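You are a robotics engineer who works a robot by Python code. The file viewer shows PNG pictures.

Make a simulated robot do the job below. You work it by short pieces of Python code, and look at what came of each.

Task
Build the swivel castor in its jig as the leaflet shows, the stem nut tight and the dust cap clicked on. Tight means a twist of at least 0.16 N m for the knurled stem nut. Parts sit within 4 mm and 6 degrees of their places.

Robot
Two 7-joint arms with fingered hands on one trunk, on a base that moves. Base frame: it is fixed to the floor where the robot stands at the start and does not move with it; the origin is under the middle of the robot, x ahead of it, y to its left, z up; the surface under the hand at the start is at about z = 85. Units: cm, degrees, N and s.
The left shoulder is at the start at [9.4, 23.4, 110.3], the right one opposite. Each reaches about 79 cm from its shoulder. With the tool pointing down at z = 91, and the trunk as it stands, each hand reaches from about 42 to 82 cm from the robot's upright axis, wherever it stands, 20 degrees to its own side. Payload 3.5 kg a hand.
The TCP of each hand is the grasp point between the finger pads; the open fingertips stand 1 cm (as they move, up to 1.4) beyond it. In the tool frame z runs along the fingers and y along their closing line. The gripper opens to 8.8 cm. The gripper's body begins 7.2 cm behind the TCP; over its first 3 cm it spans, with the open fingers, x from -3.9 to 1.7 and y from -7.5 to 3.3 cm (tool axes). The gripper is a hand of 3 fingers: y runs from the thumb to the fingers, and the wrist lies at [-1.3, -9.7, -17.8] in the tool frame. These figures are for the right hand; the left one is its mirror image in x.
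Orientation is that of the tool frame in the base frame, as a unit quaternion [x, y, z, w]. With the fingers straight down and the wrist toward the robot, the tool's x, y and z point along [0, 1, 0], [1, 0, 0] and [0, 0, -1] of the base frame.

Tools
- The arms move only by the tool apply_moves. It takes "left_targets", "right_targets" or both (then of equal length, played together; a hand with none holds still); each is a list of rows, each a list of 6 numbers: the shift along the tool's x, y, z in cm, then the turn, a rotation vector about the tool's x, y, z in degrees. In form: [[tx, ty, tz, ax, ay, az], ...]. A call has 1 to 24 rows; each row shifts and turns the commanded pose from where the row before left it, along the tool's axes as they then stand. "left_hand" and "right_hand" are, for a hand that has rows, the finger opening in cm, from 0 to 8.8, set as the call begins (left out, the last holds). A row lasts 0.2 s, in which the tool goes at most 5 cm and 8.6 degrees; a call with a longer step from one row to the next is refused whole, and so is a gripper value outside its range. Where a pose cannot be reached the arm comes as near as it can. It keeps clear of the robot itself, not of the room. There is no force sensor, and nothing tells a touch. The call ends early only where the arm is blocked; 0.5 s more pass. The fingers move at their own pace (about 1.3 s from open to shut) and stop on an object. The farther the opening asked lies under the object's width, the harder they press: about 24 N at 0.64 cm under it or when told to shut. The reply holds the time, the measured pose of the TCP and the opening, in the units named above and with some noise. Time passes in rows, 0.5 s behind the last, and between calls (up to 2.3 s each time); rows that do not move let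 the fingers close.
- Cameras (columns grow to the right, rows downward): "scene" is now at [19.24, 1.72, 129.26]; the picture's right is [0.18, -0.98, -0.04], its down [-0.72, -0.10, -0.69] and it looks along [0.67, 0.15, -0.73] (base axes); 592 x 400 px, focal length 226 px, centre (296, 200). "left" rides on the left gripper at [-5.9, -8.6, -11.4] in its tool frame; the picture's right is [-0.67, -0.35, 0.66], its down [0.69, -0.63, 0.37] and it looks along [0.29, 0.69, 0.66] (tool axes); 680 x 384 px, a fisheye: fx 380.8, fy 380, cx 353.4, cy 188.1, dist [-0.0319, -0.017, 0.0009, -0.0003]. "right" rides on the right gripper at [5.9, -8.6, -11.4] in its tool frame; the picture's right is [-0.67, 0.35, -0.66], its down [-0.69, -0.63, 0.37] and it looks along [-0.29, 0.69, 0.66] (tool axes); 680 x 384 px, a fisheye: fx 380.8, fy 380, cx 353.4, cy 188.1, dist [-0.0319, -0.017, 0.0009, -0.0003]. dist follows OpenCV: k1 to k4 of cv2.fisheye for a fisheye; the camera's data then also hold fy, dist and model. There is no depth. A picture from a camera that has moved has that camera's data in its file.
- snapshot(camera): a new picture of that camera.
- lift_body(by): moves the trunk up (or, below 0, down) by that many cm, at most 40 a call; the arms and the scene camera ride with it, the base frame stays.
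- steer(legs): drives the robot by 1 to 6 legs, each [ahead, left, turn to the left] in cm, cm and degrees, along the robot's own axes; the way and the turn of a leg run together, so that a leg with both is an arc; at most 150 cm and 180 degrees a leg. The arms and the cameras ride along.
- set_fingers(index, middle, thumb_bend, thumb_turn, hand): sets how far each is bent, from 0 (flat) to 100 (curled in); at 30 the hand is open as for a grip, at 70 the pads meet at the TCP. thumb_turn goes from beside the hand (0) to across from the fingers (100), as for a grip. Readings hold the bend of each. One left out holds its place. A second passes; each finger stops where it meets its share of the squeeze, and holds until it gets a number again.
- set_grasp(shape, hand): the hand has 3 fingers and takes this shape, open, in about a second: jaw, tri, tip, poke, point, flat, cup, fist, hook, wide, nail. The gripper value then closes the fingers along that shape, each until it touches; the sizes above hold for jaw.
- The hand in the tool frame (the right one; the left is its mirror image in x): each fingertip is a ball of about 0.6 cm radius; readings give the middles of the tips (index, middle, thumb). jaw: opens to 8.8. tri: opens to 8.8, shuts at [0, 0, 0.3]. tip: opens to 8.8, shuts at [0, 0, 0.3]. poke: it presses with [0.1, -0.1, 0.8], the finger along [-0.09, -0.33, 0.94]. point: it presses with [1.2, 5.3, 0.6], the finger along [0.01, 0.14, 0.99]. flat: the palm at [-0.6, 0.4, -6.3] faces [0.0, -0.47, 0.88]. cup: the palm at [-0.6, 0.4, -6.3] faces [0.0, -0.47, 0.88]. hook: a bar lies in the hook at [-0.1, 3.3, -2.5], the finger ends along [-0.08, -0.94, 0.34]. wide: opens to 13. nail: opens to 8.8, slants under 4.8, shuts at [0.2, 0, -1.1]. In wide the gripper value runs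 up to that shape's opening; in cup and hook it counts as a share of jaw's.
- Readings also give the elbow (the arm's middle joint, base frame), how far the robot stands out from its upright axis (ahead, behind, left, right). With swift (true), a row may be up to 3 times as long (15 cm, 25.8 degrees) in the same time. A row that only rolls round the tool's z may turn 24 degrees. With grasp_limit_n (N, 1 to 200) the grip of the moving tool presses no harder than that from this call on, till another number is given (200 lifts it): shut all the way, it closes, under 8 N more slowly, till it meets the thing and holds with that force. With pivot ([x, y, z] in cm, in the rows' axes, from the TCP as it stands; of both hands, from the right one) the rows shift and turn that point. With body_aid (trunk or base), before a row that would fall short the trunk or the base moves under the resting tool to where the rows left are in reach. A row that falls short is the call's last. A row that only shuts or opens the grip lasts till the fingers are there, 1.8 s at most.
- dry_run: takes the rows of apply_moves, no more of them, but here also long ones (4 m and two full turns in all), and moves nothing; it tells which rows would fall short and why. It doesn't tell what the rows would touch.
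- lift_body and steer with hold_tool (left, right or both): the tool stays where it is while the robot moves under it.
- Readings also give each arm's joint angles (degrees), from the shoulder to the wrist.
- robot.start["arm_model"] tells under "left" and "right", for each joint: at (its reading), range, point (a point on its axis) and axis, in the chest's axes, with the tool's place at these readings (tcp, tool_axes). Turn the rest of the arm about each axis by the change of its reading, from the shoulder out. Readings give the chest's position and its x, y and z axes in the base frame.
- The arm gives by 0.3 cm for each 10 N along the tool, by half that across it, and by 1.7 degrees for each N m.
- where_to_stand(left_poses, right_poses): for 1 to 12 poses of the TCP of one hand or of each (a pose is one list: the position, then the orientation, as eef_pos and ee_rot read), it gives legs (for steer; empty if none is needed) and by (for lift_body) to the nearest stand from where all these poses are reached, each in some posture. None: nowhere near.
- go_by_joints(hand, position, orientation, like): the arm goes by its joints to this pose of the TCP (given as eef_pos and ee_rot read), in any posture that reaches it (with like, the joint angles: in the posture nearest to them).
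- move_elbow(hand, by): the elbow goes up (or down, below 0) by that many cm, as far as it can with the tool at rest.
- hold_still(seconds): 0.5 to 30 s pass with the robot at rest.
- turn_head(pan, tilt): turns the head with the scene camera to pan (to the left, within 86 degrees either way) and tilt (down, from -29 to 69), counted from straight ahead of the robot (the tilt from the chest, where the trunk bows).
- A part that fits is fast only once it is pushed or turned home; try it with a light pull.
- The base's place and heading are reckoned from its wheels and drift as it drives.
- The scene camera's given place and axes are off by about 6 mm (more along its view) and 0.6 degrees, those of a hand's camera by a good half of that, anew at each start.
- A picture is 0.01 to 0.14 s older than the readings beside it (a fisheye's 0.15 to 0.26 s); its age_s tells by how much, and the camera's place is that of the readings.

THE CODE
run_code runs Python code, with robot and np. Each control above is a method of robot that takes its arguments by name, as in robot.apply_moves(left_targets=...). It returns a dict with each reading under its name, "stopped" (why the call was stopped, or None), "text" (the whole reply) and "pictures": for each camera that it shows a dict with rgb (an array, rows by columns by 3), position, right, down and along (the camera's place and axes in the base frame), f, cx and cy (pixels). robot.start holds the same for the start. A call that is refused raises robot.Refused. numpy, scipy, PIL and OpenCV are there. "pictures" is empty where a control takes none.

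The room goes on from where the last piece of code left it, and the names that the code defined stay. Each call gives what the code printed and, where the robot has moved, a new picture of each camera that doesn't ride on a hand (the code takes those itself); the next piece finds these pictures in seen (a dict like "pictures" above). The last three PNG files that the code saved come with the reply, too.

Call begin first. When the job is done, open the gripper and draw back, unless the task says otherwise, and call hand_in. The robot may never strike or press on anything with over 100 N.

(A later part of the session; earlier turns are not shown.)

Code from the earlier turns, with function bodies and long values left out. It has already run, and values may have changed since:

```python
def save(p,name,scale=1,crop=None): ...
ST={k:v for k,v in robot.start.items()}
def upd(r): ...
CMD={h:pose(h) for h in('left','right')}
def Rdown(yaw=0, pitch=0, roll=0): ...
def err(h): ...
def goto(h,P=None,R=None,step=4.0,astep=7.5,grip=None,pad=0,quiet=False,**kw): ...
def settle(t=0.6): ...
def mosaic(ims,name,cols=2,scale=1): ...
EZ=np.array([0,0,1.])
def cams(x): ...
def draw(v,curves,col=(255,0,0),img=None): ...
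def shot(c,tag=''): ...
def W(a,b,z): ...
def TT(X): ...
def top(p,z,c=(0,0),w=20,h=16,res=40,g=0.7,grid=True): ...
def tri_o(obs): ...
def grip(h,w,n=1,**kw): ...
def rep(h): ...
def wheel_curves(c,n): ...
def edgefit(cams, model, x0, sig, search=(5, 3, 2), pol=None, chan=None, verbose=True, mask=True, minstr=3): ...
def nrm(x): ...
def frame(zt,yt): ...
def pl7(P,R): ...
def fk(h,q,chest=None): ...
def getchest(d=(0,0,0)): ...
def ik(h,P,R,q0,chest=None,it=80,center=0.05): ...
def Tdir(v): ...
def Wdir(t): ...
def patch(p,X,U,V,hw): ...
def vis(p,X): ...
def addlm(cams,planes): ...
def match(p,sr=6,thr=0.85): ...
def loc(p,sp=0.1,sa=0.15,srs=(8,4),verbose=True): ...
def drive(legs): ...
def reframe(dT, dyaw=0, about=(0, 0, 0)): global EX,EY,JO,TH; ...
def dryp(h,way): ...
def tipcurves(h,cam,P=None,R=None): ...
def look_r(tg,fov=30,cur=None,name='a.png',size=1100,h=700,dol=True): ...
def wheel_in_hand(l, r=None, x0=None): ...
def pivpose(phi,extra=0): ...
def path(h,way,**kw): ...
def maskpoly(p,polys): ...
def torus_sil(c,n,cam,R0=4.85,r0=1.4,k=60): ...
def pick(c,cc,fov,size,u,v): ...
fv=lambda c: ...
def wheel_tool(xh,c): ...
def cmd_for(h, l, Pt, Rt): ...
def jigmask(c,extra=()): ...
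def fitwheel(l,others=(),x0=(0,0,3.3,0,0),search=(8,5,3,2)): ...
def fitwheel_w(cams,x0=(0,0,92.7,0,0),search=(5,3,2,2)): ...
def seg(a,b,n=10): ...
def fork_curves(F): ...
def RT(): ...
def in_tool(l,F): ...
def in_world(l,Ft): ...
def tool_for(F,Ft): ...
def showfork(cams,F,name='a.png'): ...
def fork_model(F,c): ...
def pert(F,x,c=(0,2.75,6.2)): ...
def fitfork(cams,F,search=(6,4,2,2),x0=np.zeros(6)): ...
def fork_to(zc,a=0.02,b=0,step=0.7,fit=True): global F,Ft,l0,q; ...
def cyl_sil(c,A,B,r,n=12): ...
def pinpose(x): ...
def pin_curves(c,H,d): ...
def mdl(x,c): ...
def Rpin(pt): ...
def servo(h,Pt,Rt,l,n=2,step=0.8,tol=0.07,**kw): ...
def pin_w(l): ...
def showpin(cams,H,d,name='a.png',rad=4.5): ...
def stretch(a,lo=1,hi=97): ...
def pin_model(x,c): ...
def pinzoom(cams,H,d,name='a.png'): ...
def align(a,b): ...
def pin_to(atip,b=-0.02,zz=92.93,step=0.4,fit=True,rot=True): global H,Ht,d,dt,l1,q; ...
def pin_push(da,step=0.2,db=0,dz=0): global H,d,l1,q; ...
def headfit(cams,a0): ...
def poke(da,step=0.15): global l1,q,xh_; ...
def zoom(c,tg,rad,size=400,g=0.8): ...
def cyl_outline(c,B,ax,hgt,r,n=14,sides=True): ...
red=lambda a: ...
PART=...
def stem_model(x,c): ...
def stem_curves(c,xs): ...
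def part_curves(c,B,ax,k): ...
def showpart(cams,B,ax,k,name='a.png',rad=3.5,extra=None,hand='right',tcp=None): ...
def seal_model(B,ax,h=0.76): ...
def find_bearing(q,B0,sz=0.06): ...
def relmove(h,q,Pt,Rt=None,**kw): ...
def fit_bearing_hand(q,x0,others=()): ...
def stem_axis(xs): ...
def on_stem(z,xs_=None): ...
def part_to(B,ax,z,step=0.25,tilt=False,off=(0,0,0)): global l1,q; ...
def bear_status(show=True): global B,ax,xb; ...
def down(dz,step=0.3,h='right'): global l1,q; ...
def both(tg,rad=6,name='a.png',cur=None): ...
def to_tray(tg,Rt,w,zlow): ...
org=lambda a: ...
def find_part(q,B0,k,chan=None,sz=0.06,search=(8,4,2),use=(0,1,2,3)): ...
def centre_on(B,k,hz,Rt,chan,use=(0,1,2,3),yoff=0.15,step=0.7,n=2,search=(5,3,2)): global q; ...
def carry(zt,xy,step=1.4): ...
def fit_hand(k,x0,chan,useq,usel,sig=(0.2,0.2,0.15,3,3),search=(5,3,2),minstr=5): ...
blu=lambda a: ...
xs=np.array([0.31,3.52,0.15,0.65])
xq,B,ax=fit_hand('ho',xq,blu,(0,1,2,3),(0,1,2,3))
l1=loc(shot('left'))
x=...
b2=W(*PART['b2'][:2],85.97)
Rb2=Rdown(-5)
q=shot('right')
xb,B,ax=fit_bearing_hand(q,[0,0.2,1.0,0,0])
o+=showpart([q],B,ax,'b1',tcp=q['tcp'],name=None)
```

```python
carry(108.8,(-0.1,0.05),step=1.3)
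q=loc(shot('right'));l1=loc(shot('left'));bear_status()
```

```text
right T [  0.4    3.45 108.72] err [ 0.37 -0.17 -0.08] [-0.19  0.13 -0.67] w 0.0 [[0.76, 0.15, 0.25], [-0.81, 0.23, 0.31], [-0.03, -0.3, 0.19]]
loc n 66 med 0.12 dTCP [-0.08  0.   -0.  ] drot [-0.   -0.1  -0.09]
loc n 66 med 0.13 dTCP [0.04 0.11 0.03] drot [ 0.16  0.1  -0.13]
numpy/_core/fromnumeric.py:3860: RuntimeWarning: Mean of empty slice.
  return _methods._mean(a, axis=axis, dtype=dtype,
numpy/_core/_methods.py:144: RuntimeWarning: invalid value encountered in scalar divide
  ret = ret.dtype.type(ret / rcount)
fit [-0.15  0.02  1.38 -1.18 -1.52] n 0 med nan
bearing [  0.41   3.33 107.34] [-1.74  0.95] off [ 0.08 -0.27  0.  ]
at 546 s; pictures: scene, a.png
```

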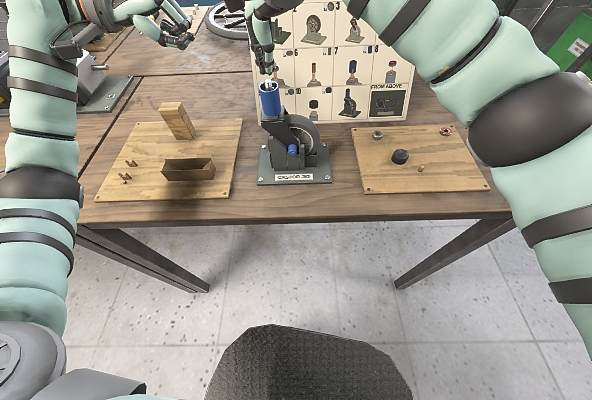

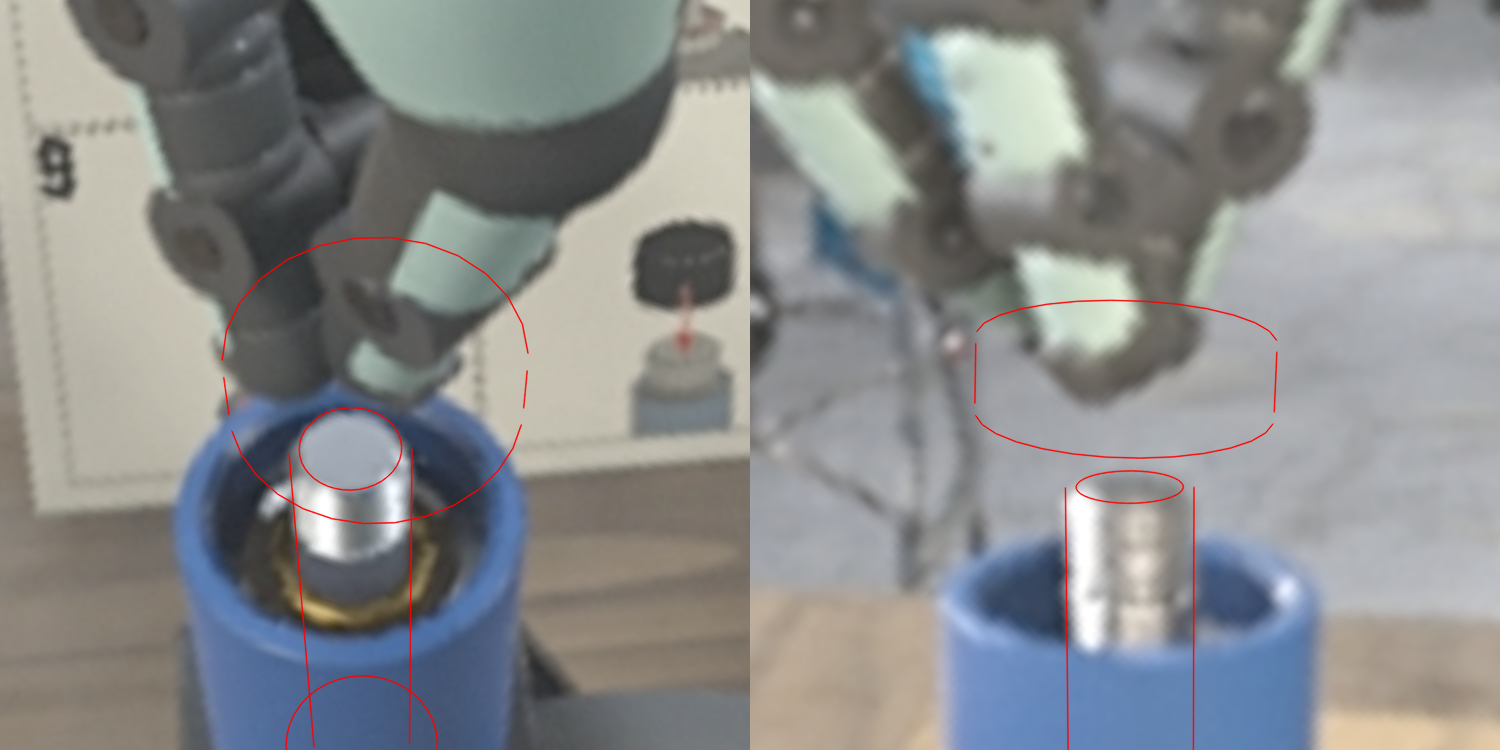

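```python
goto('right',CMD['right'][0]+[0,0,2.5],step=1)
Rb2=Rdown(-5,5)
to_tray(b2,Rb2,4.2,93)
q=shot('right');save(top(q,86.7,c=(8,-39),w=10,h=10,res=70),'a.png')
```

```text
right at [ 51.99  13.97 111.21] err [ 0.44 -0.16 -0.09] [-0.21  0.1  -0.67] w 0.0
right at [ 67.76 -27.53  92.87] err [ 0.13 -0.27 -0.13] [-0.    0.05 -0.44] w 4.05
at 553 s; pictures: scene, a.png
```

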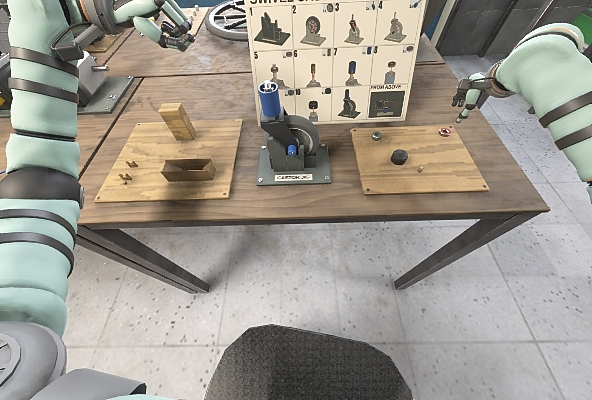

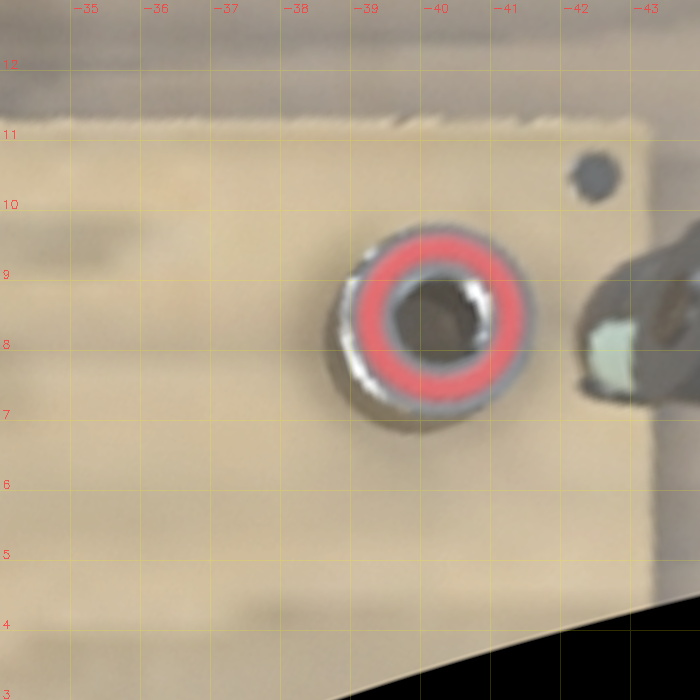

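```python
import inspect
q=shot('right')
B=find_bearing(q,W(8.45,-40.25,85.97))
print(TT(B), q['tcp'][1].inv().apply(B-q['tcp'][0]))
v=zoom(q,B,6,750,0.7)
mosaic([draw(v,[c[0] for c in seal_model(B,EZ)])],'a.png')
print(ST.keys())
```

```text
[  8.44 -40.27  85.98] [-0.01 -0.62  6.87]
dict_keys(['stopped', 'text', 'time', 'left_eef_pos', 'left_ee_rot', 'left_gripper_width', 'left_shape', 'left_bend', 'left_fingertips', 'left_joint angles', 'left_elbow', 'right_eef_pos', 'right_ee_rot', 'right_gripper_width', 'right_shape', 'right_bend', 'right_fingertips', 'right_joint angles', 'right_elbow', 'trunk travel left (down, up)', 'robot x, y, heading', 'stands out', 'chest position', 'chest axes', 'head pan, tilt', 'pictures', 'arm_model', "right joints allow a turn about the tool's z of", "left joints allow a turn about the tool's z of"])
at 553 s; pictures: a.png
```

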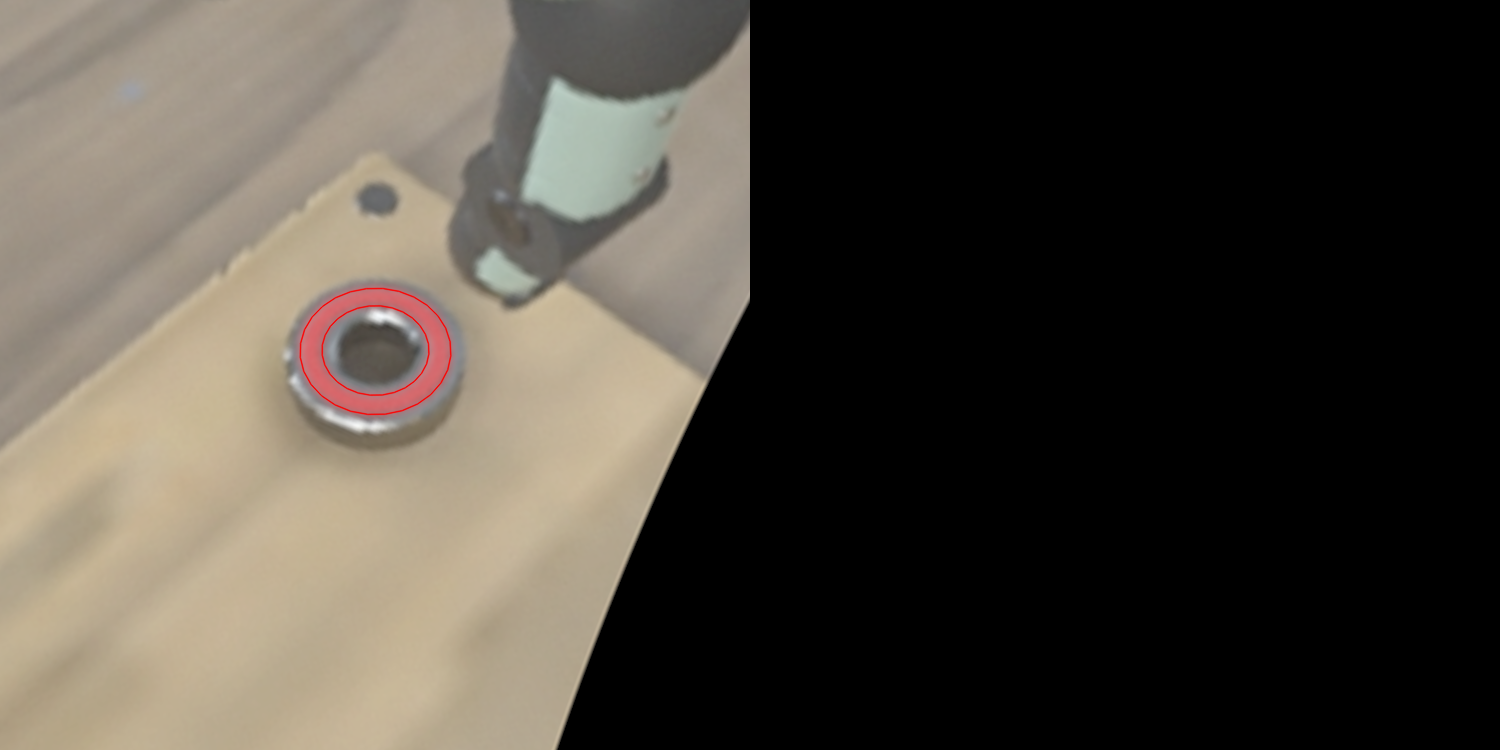

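```python
for i in range(2):
    relmove('right',q,B-Rb2.apply([0,0.1,2.4]),Rb2,step=1.0)
    q=shot('right');B=find_bearing(q,B)
    print(TT(B), q['tcp'][1].inv().apply(B-q['tcp'][0]));rep('right')
v=zoom(q,B,5,750,0.7)
im=draw(v,[c[0] for c in seal_model(B,EZ)]);im=draw(v,tipcurves('right',v),(0,255,0),im)
mosaic([im],'a.png')
```

```text
[  8.42 -40.39  86.02] [-0.2   0.28  2.37]
right T [  8.01 -40.08  88.36] err [-0.1  -0.17 -0.12] [ 0.15  0.07 -0.38] w 4.05 [[0.68, 2.74, 0.39], [-0.68, 2.7, 0.37], [0.04, -2.82, 0.34]]
[  8.33 -40.19  85.98] [ 0.14 -0.01  2.41]
right T [  8.1  -40.27  88.38] err [-0.13 -0.14 -0.15] [ 0.29  0.08 -0.33] w 4.05 [[0.68, 2.74, 0.39], [-0.68, 2.7, 0.37], [0.04, -2.82, 0.34]]
at 557 s; pictures: scene, a.png
```

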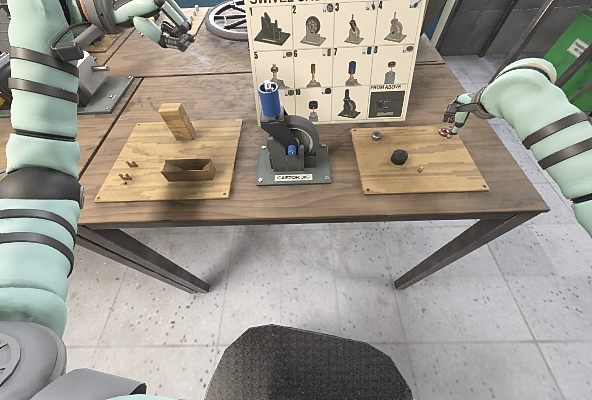

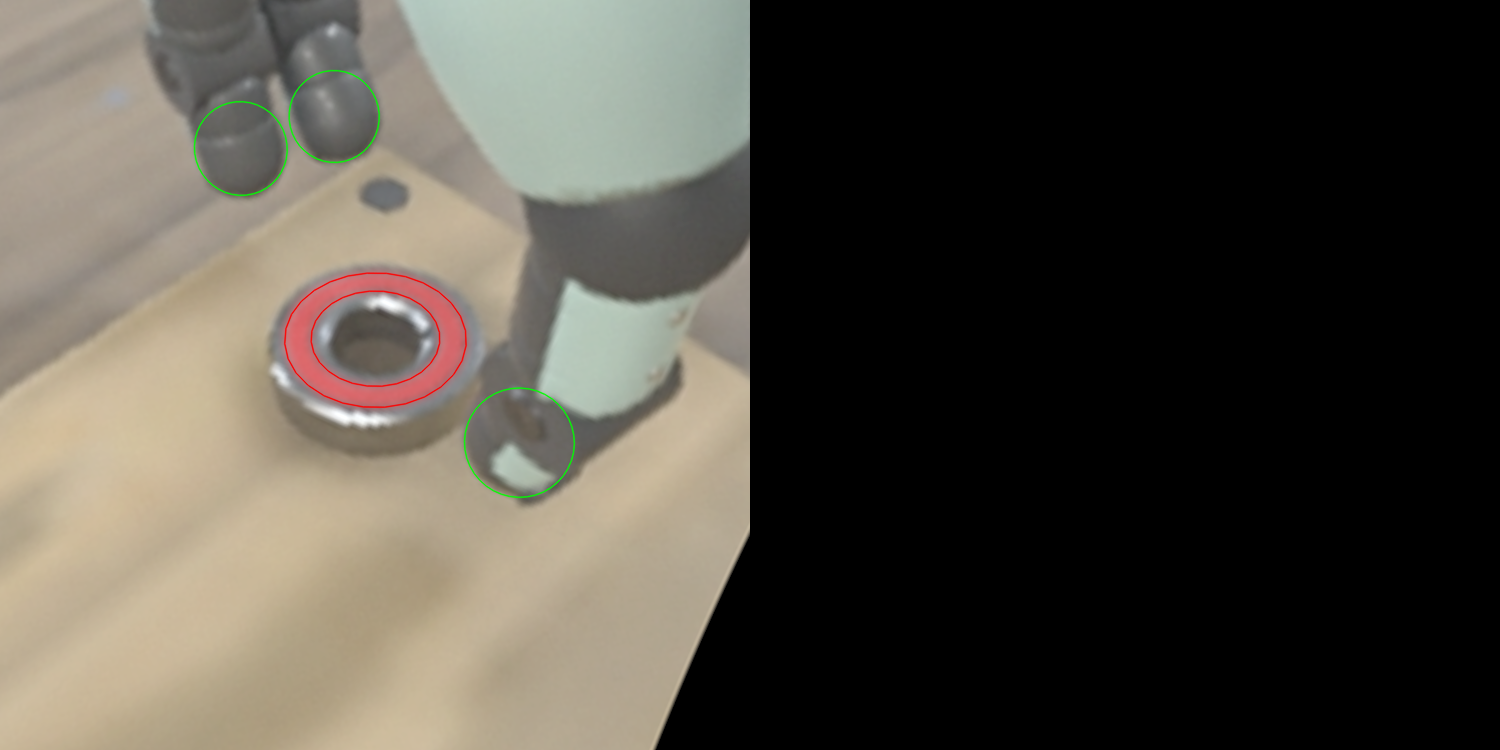

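```python
relmove('right',q,B-Rb2.apply([0,0.1,1.25]),Rb2,step=0.5)
q=shot('right');B=find_bearing(q,B)
print(TT(B), q['tcp'][1].inv().apply(B-q['tcp'][0]));rep('right')
for i in range(2):
    goto('right',CMD['right'][0]-[0,0,0.2],quiet=True);settle()
    q=shot('right');B=find_bearing(q,B)
    print(TT(B), q['tcp'][1].inv().apply(B-q['tcp'][0]));rep('right')
v=zoom(q,B,5,750,0.7)
im=draw(v,[c[0] for c in seal_model(B,EZ)]);im=draw(v,tipcurves('right',v),(0,255,0),im)
mosaic([im],'a.png')
```

```text
[  8.42 -40.32  85.98] [-0.06  0.16  1.34]
right T [  8.17 -40.2   87.3 ] err [-0.08 -0.2  -0.06] [ 0.37  0.2  -0.28] w 4.05 [[0.68, 2.74, 0.39], [-0.68, 2.7, 0.37], [0.04, -2.82, 0.34]]
[  8.31 -40.24  86.13] [-0.03  0.07  1.16]
right T [  8.15 -40.16  87.28] err [-0.1  -0.17  0.12] [-0.02 -0.05 -0.29] w 4.01 [[0.68, 2.74, 0.39], [-0.68, 2.7, 0.37], [0.0, -2.72, 0.3]]
[  8.35 -40.25  86.12] [-0.05  0.11  1.16]
right T [  8.16 -40.14  87.26] err [-0.09 -0.15  0.3 ] [-0.01 -0.04 -0.37] w 4.13 [[0.68, 2.74, 0.39], [-0.68, 2.7, 0.37], [0.01, -2.65, 0.19]]
at 561 s; pictures: scene, a.png
```

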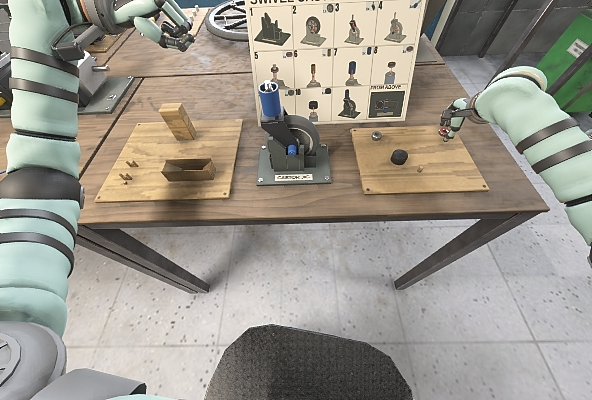

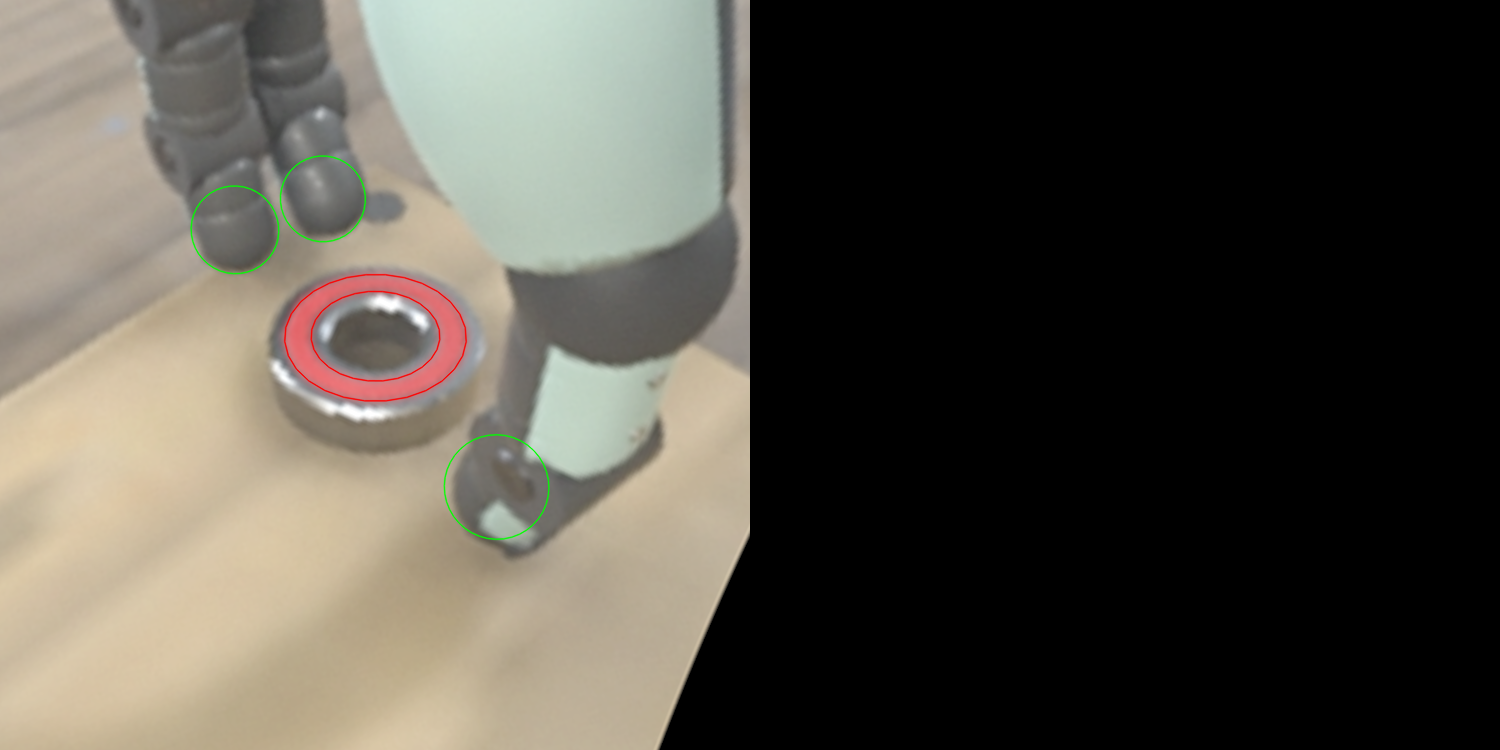

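```python
Rb3=Rdown(-5,0)
goto('right',CMD['right'][0]+[0,0,1.5],step=0.5,quiet=True)
goto('right',CMD['right'][0]+[0,0,3.5],Rb3,step=1.5,quiet=True)
upd(robot.set_grasp(shape='nail',hand='right'))
grip('right',3.9,n=3);settle();rep('right')
q=shot('right');B=find_bearing(q,W(8.42,-40.3,85.97))
print(TT(B), q['tcp'][1].inv().apply(B-q['tcp'][0]))
v=zoom(q,q['tcp'][0]+[0,0,-1.5],6,750,0.7)
im=draw(v,[c[0] for c in seal_model(B,EZ)]);im=draw(v,tipcurves('right',v),(0,255,0),im)
mosaic([im],'a.png')
```

```text
right T [  8.26 -40.18  91.9 ] err [ 0.   -0.19 -0.06] [ 0.06 -0.1  -0.51] w 3.85 [[0.08, 2.54, -1.0], [-0.82, -0.31, -3.99], [0.05, -2.61, -1.13]]
[  8.37 -40.29  86.  ] [-0.08  0.13  5.9 ]
at 566 s; pictures: scene, a.png
```

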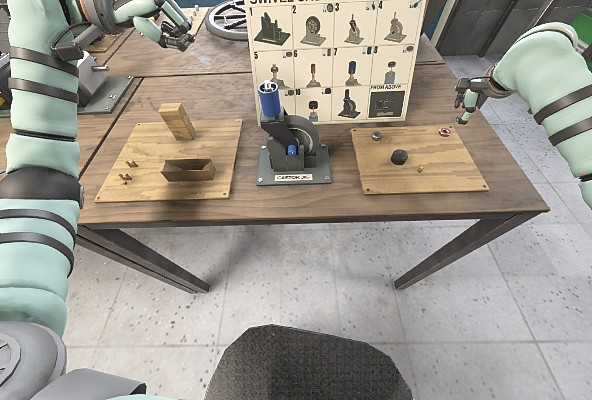

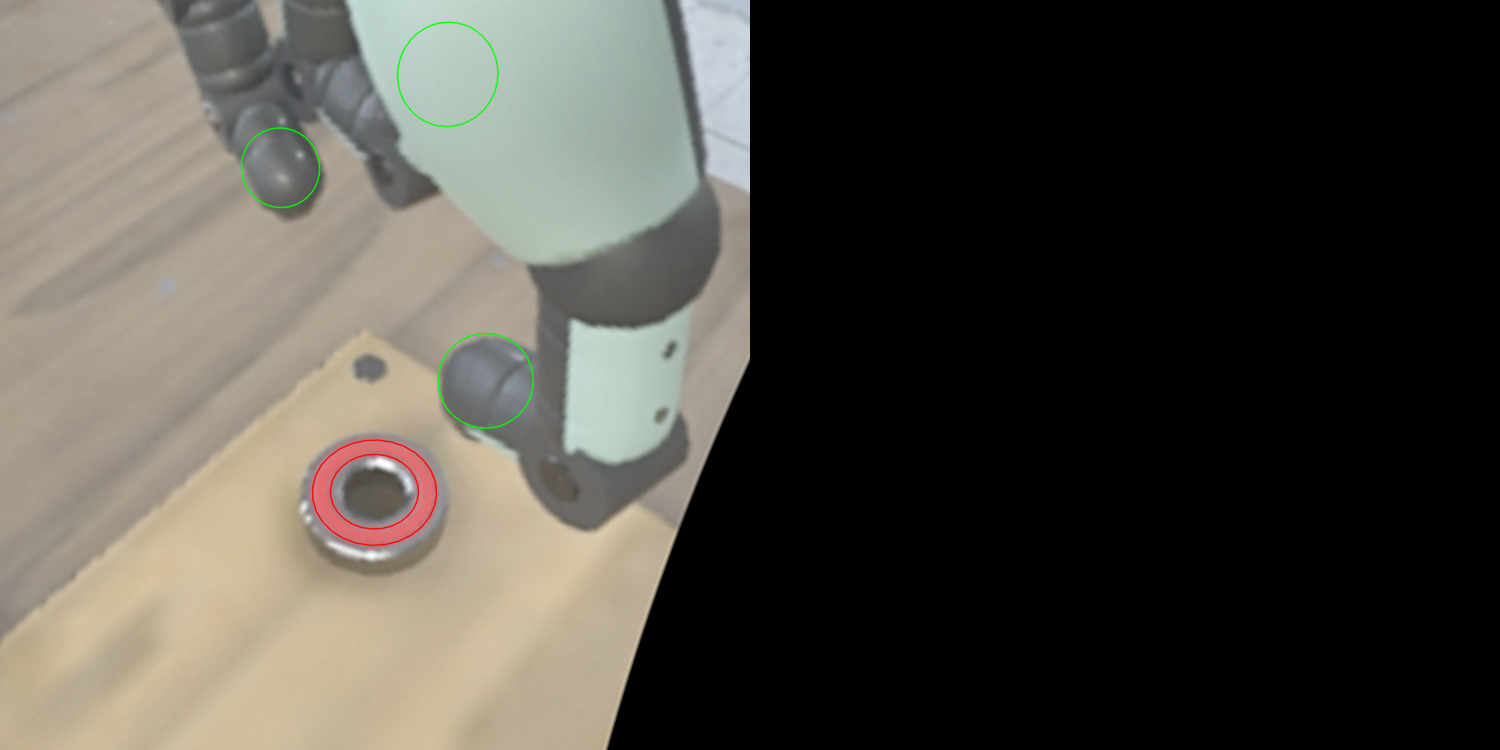

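```python
def stepto(z,step=0.8,xy=(0.07,-0.03)):
    global q,B
    relmove('right',q,B-Rb3.apply([xy[0],xy[1],z]),Rb3,step=step)
    q=shot('right');B=find_bearing(q,B)
    print(TT(B), q['tcp'][1].inv().apply(B-q['tcp'][0]));rep('right')
stepto(1.2,1.2);stepto(0.8);stepto(-0.1,0.4)
v=zoom(q,B,5,750,0.7)
im=draw(v,[c[0] for c in seal_model(B,EZ)]);im=draw(v,tipcurves('right',v),(0,255,0),im)
mosaic([im],'a.png')
```

```text
[  8.5  -40.28  86.03] [-0.06  0.23  1.04]
right T [  8.29 -40.16  87.07] err [-0.09  0.02 -0.19] [-0.06  0.1  -0.3 ] w 3.85 [[0.08, 2.54, -1.0], [-0.82, -0.31, -3.99], [0.05, -2.61, -1.13]]
[  8.53 -40.35  85.89] [ 0.18 -0.14  0.89]
right T [  8.62 -40.56  86.78] err [ 0.03 -0.19 -0.24] [-0.12  0.19 -0.56] w 3.85 [[0.08, 2.54, -1.0], [-0.82, -0.31, -3.99], [0.05, -2.61, -1.13]]
[  8.44 -40.32  86.09] [ 0.04  0.1  -0.21]
right T [  8.34 -40.33  85.88] err [-0.17 -0.09 -0.15] [-0.25 -0.03 -0.35] w 3.85 [[0.08, 2.54, -1.0], [-0.82, -0.31, -3.99], [0.05, -2.61, -1.13]]
at 571 s; pictures: scene, a.png
```

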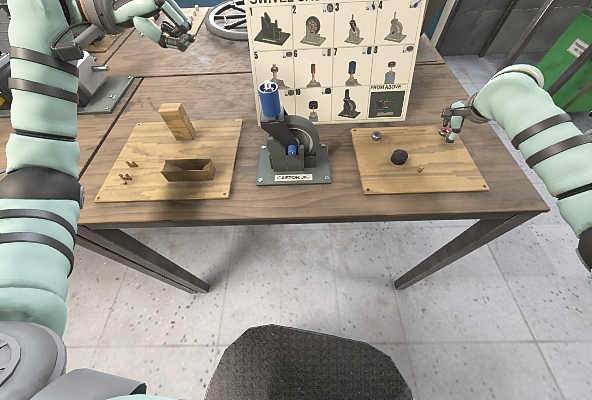

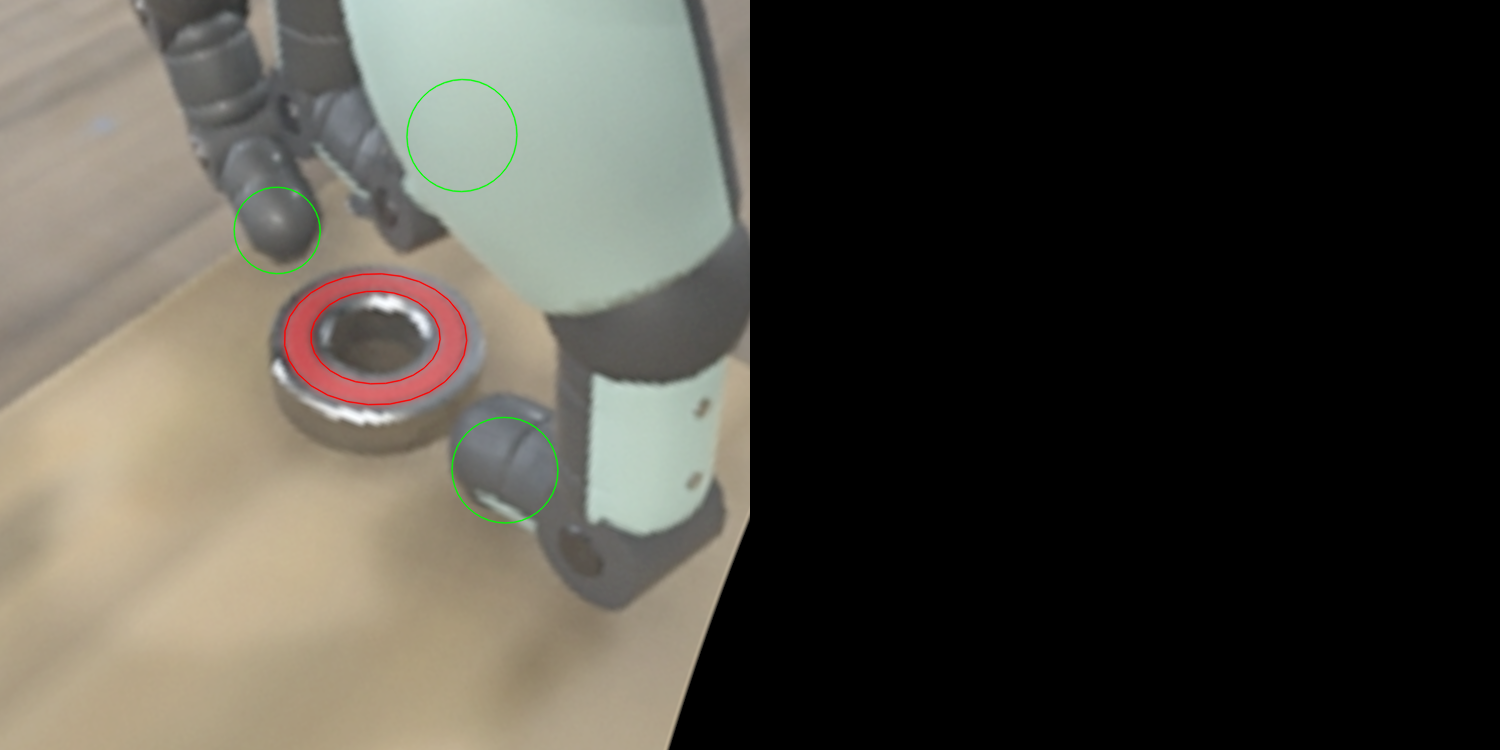

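```python
for i in range(3):
    goto('right',CMD['right'][0]-[0,0,0.2],quiet=True);settle()
    q=shot('right');B=find_bearing(q,B)
    print(TT(B), q['tcp'][1].inv().apply(B-q['tcp'][0]));rep('right')
    if err('right')[0][2]>0.05: break
v=zoom(q,B,5,750,0.7)
im=draw(v,[c[0] for c in seal_model(B,EZ)]);im=draw(v,tipcurves('right',v),(0,255,0),im)
mosaic([im],'a.png')
```

```text
[  8.42 -40.27  86.15] [ 0.23  0.04 -0.51]
right T [  8.32 -40.49  85.64] err [-0.19 -0.25 -0.19] [-0.25 -0.03 -0.35] w 3.85 [[0.08, 2.54, -1.0], [-0.82, -0.31, -3.99], [0.05, -2.61, -1.13]]
[  8.43 -40.42  86.04] [-0.05  0.17 -0.33]
right T [  8.28 -40.33  85.71] err [-0.23 -0.09  0.08] [-0.13 -0.22 -0.35] w 3.88 [[0.12, 2.48, -1.09], [-0.82, -0.31, -3.99], [0.05, -2.61, -1.13]]
at 573 s; pictures: scene, a.png
```

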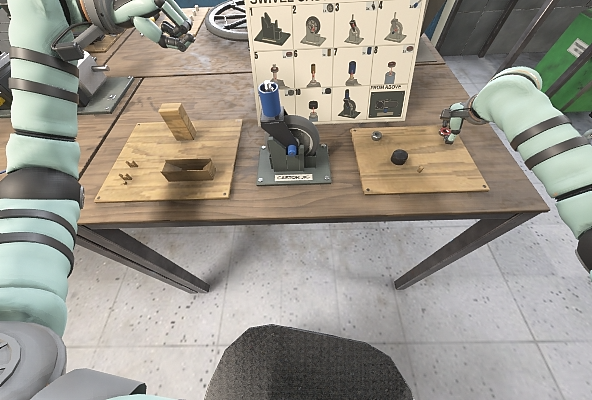

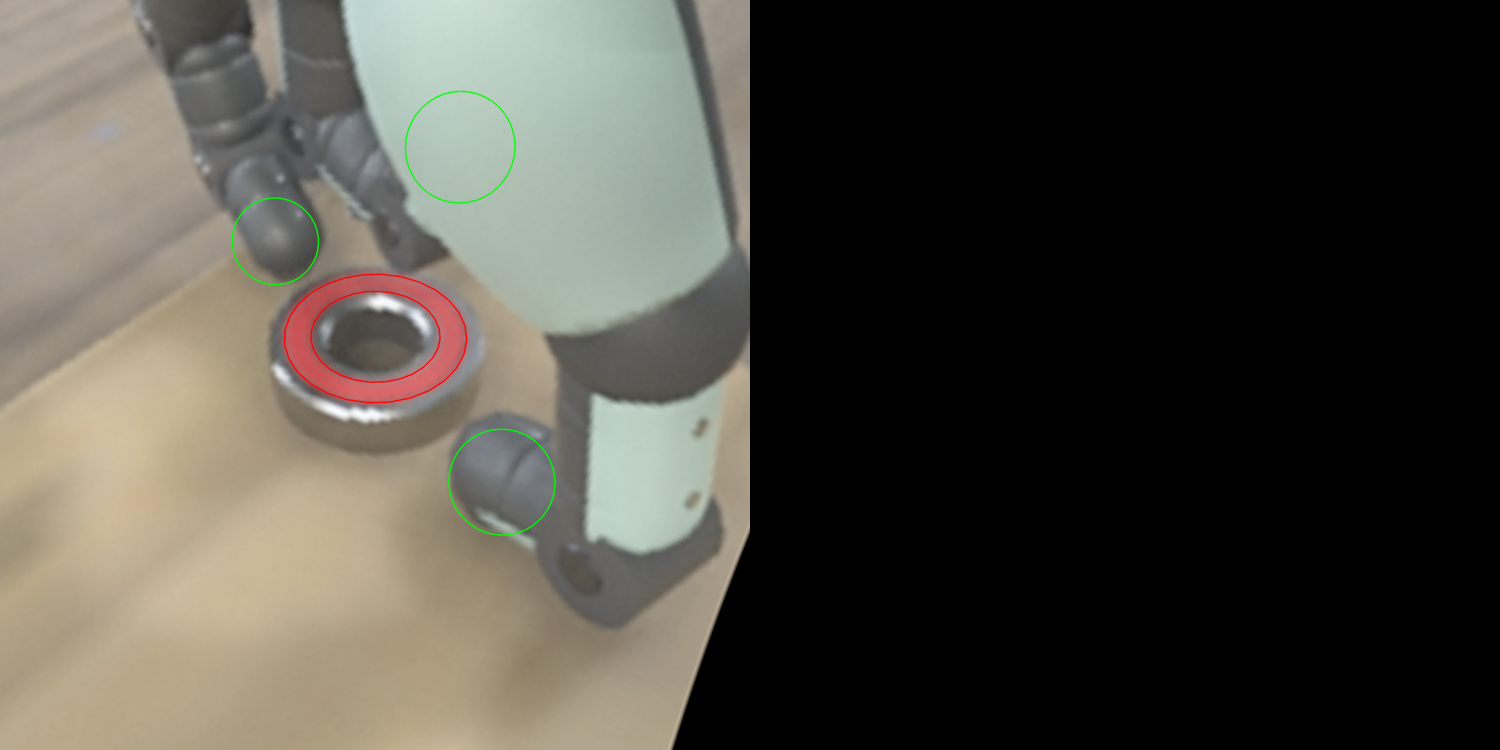

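```python
goto('right',CMD['right'][0]-[0,0,0.08],quiet=True)
grip('right',0,n=1,grasp_limit_n=5);settle(1.0);rep('right')
q=shot('right');B=find_bearing(q,B)
print(TT(B), q['tcp'][1].inv().apply(B-q['tcp'][0]))
v=zoom(q,B,5,750,0.7)
im=draw(v,[c[0] for c in seal_model(B,EZ)]);im=draw(v,tipcurves('right',v),(0,255,0),im)
mosaic([im],'a.png')
```

```text
right T [  8.36 -40.38  85.48] err [-0.15 -0.14 -0.07] [-0.29 -0.18 -0.35] w 2.34 [[0.2, 1.7, -1.13], [-0.75, -0.32, -4.52], [0.25, -1.9, -1.21]]
[  8.46 -40.25  86.  ] [ 0.15  0.07 -0.52]
at 575 s; pictures: scene, a.png
```

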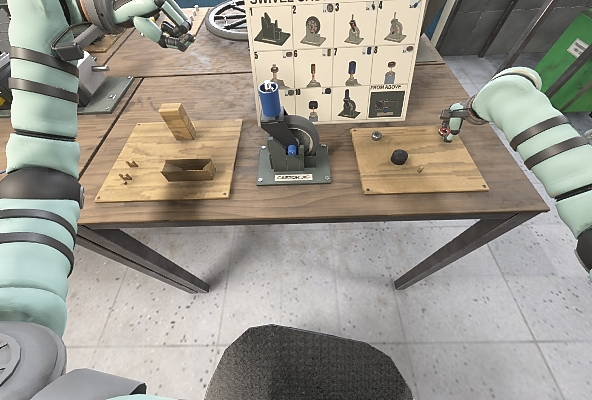

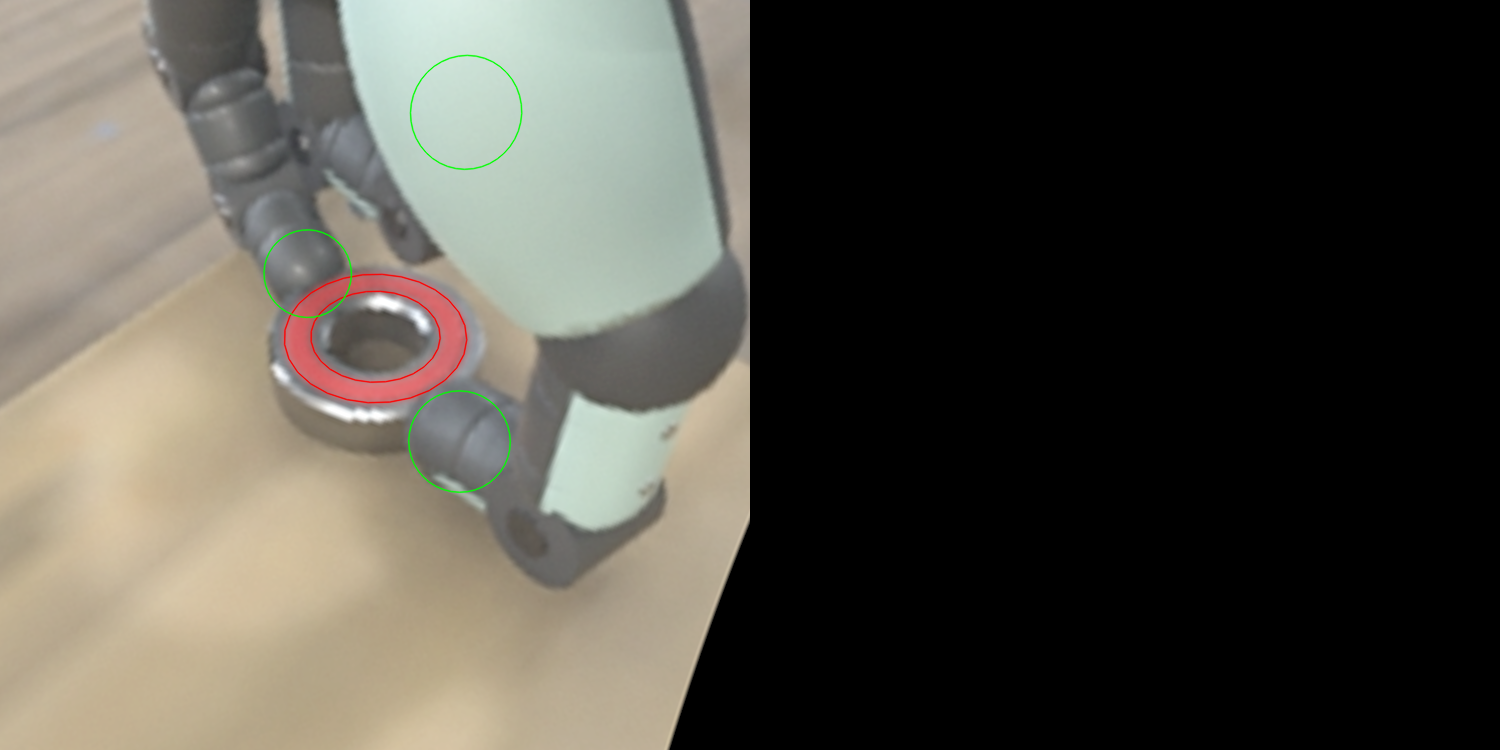

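```python
goto('right',CMD['right'][0]+[0,0,1.5],step=0.4,quiet=True);settle(1.5);rep('right')
q=shot('right')
xb=np.array([0.15,0.07,-0.52,0,0]);xb,B,ax=fit_bearing_hand(q,xb);print(xb,TT(B))
v=zoom(q,B,5,750,0.7)
im=draw(v,[c[0] for c in seal_model(B,ax)]);im=draw(v,tipcurves('right',v),(0,255,0),im)
mosaic([im],'a.png')
```

```text
right T [  8.27 -40.41  86.94] err [-0.24 -0.17 -0.11] [-0.19 -0.12 -0.35] w 2.29 [[0.27, 1.75, -1.01], [-0.83, -0.28, -4.76], [0.25, -1.9, -1.21]]
fit [ 0.22  0.13 -0.46  1.66  0.12] n 58 med 0.21
[ 0.22  0.13 -0.46  1.66  0.12] [  8.45 -40.23  87.4 ]
at 578 s; pictures: scene, a.png
```

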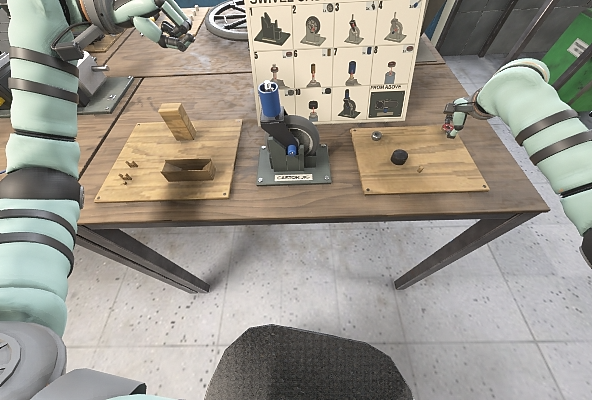

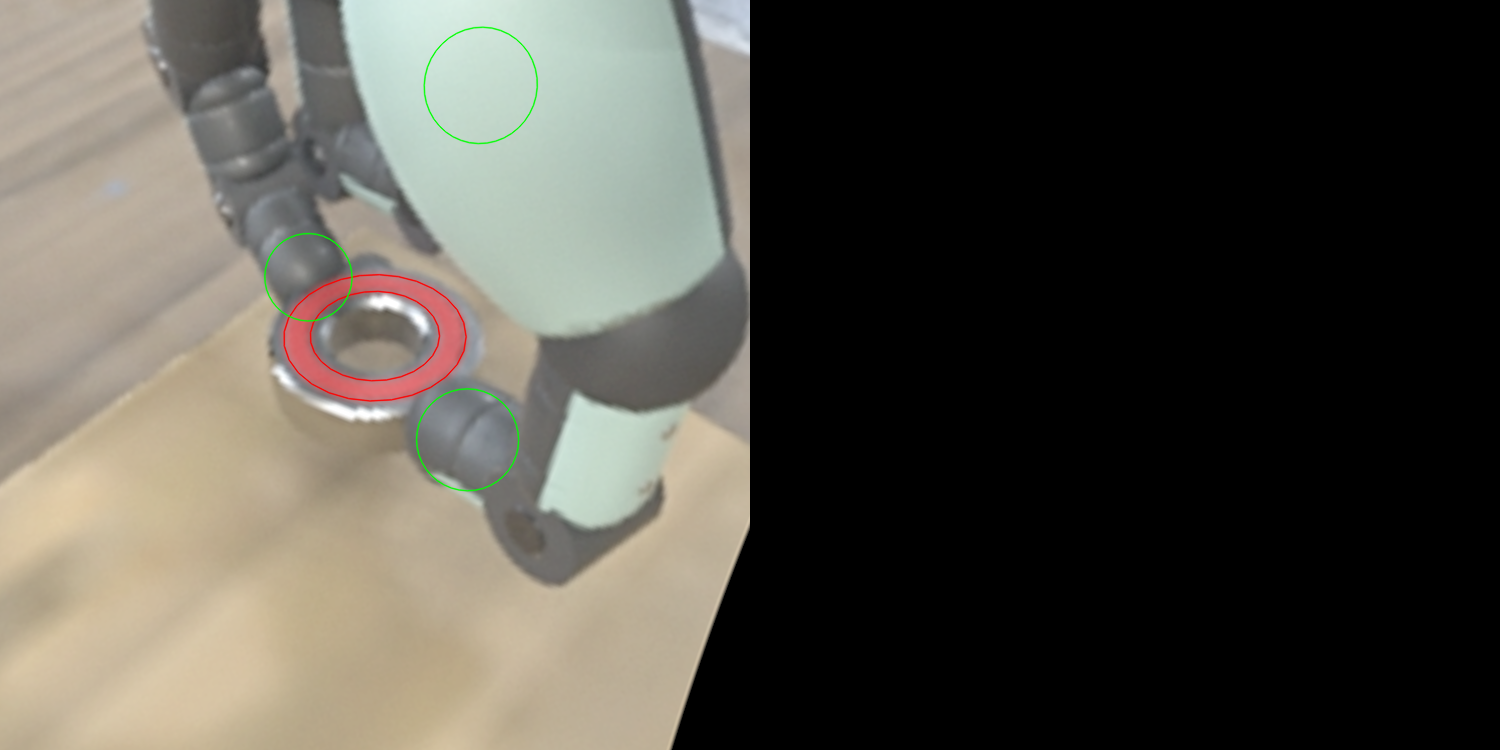

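```python
settle(4)
q=shot('right');xb,B,ax=fit_bearing_hand(q,xb);print(xb,TT(B));rep('right')
goto('right',W(5,-34,88.5),Rdown(5),step=0.8,astep=2,quiet=True);settle(2)
q=shot('right');xb,B,ax=fit_bearing_hand(q,xb);print(xb,TT(B));rep('right')
v=zoom(q,B,5,750,0.7)
im=draw(v,[c[0] for c in seal_model(B,ax)]);im=draw(v,tipcurves('right',v),(0,255,0),im)
mosaic([im],'a.png')
```

```text
fit [ 0.19  0.15 -0.44  0.86  0.22] n 58 med 0.22
[ 0.19  0.15 -0.44  0.86  0.22] [  8.46 -40.26  87.38]
right T [  8.27 -40.41  86.94] err [-0.24 -0.17 -0.11] [-0.19 -0.12 -0.35] w 2.28 [[0.17, 1.72, -1.11], [-0.83, -0.28, -4.76], [0.25, -1.9, -1.21]]
fit [ 0.22  0.01 -0.55  1.29  0.22] n 58 med 0.21
[ 0.22  0.01 -0.55  1.29  0.22] [  5.05 -33.9   88.89]
right T [  5.01 -34.11  88.34] err [ 0.01 -0.11 -0.16] [ 0.02  0.16 -0.7 ] w 2.28 [[0.17, 1.72, -1.11], [-0.83, -0.28, -4.76], [0.12, -1.94, -1.25]]
at 586 s; pictures: scene, a.png
```

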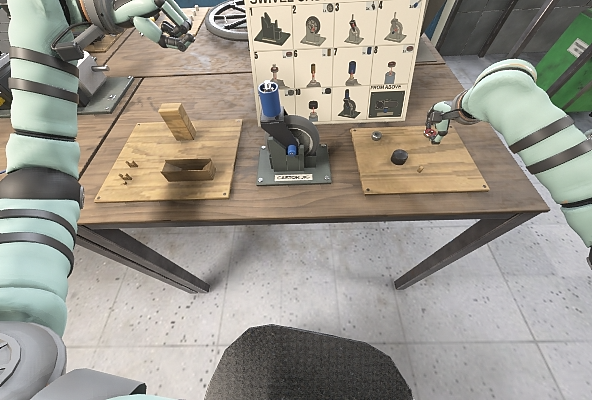

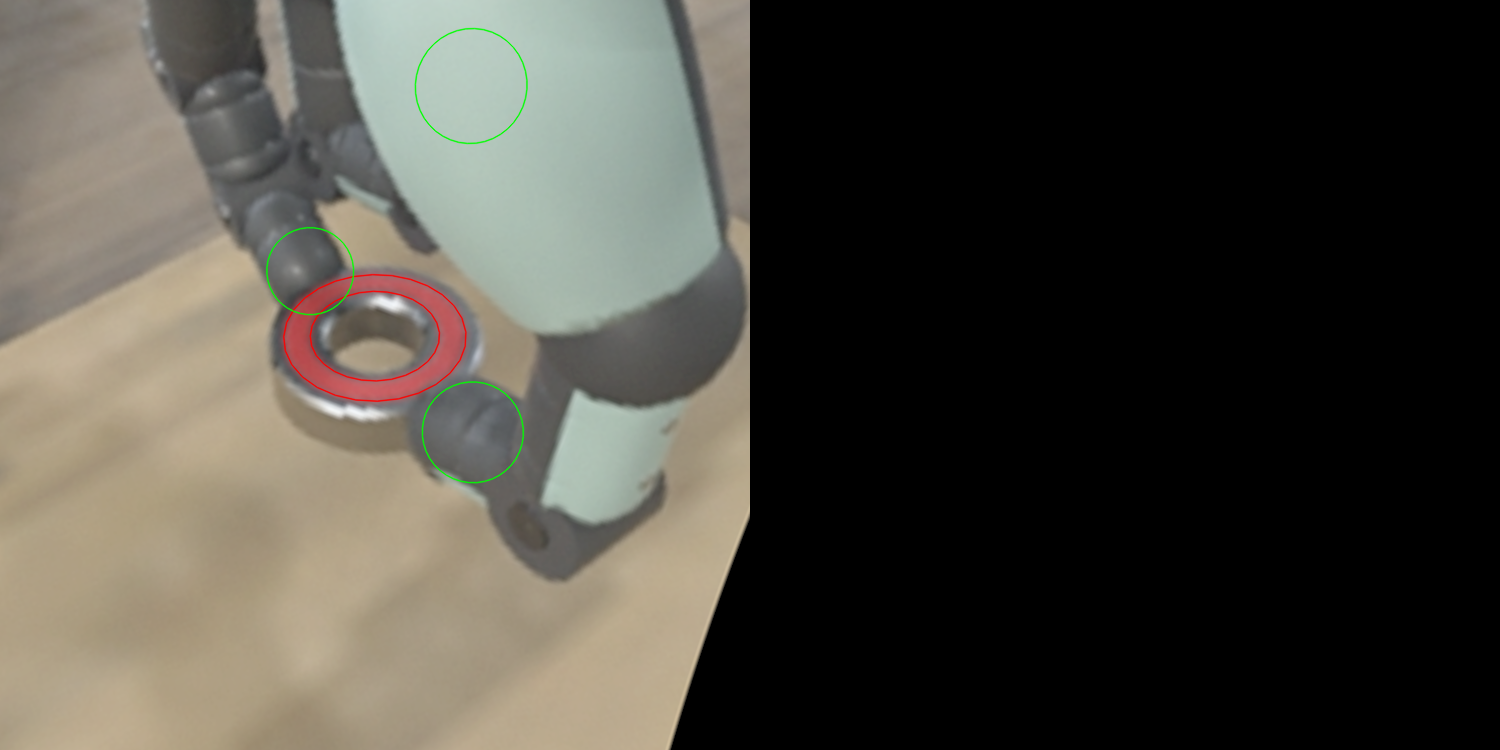

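```python
Rs=Rdown(40)
carry(108.3,(0.2,0.05),step=1.1)
q=loc(shot('right'),verbose=False);l1=loc(shot('left'),verbose=False)
bear_status()
```

```text
right T [  0.56   3.27 108.19] err [ 0.38 -0.09 -0.11] [-0.25  0.04 -0.67] w 2.31 [[0.17, 1.72, -1.11], [-0.83, -0.28, -4.76], [0.21, -1.95, -1.06]]
fit [ 0.15 -0.03 -0.43  0.39  1.15] n 58 med 0.23
bearing [  0.56   3.31 108.65] [ 0.74 -0.49] off [ 0.23 -0.3   0.  ]
at 598 s; pictures: scene, a.png
```

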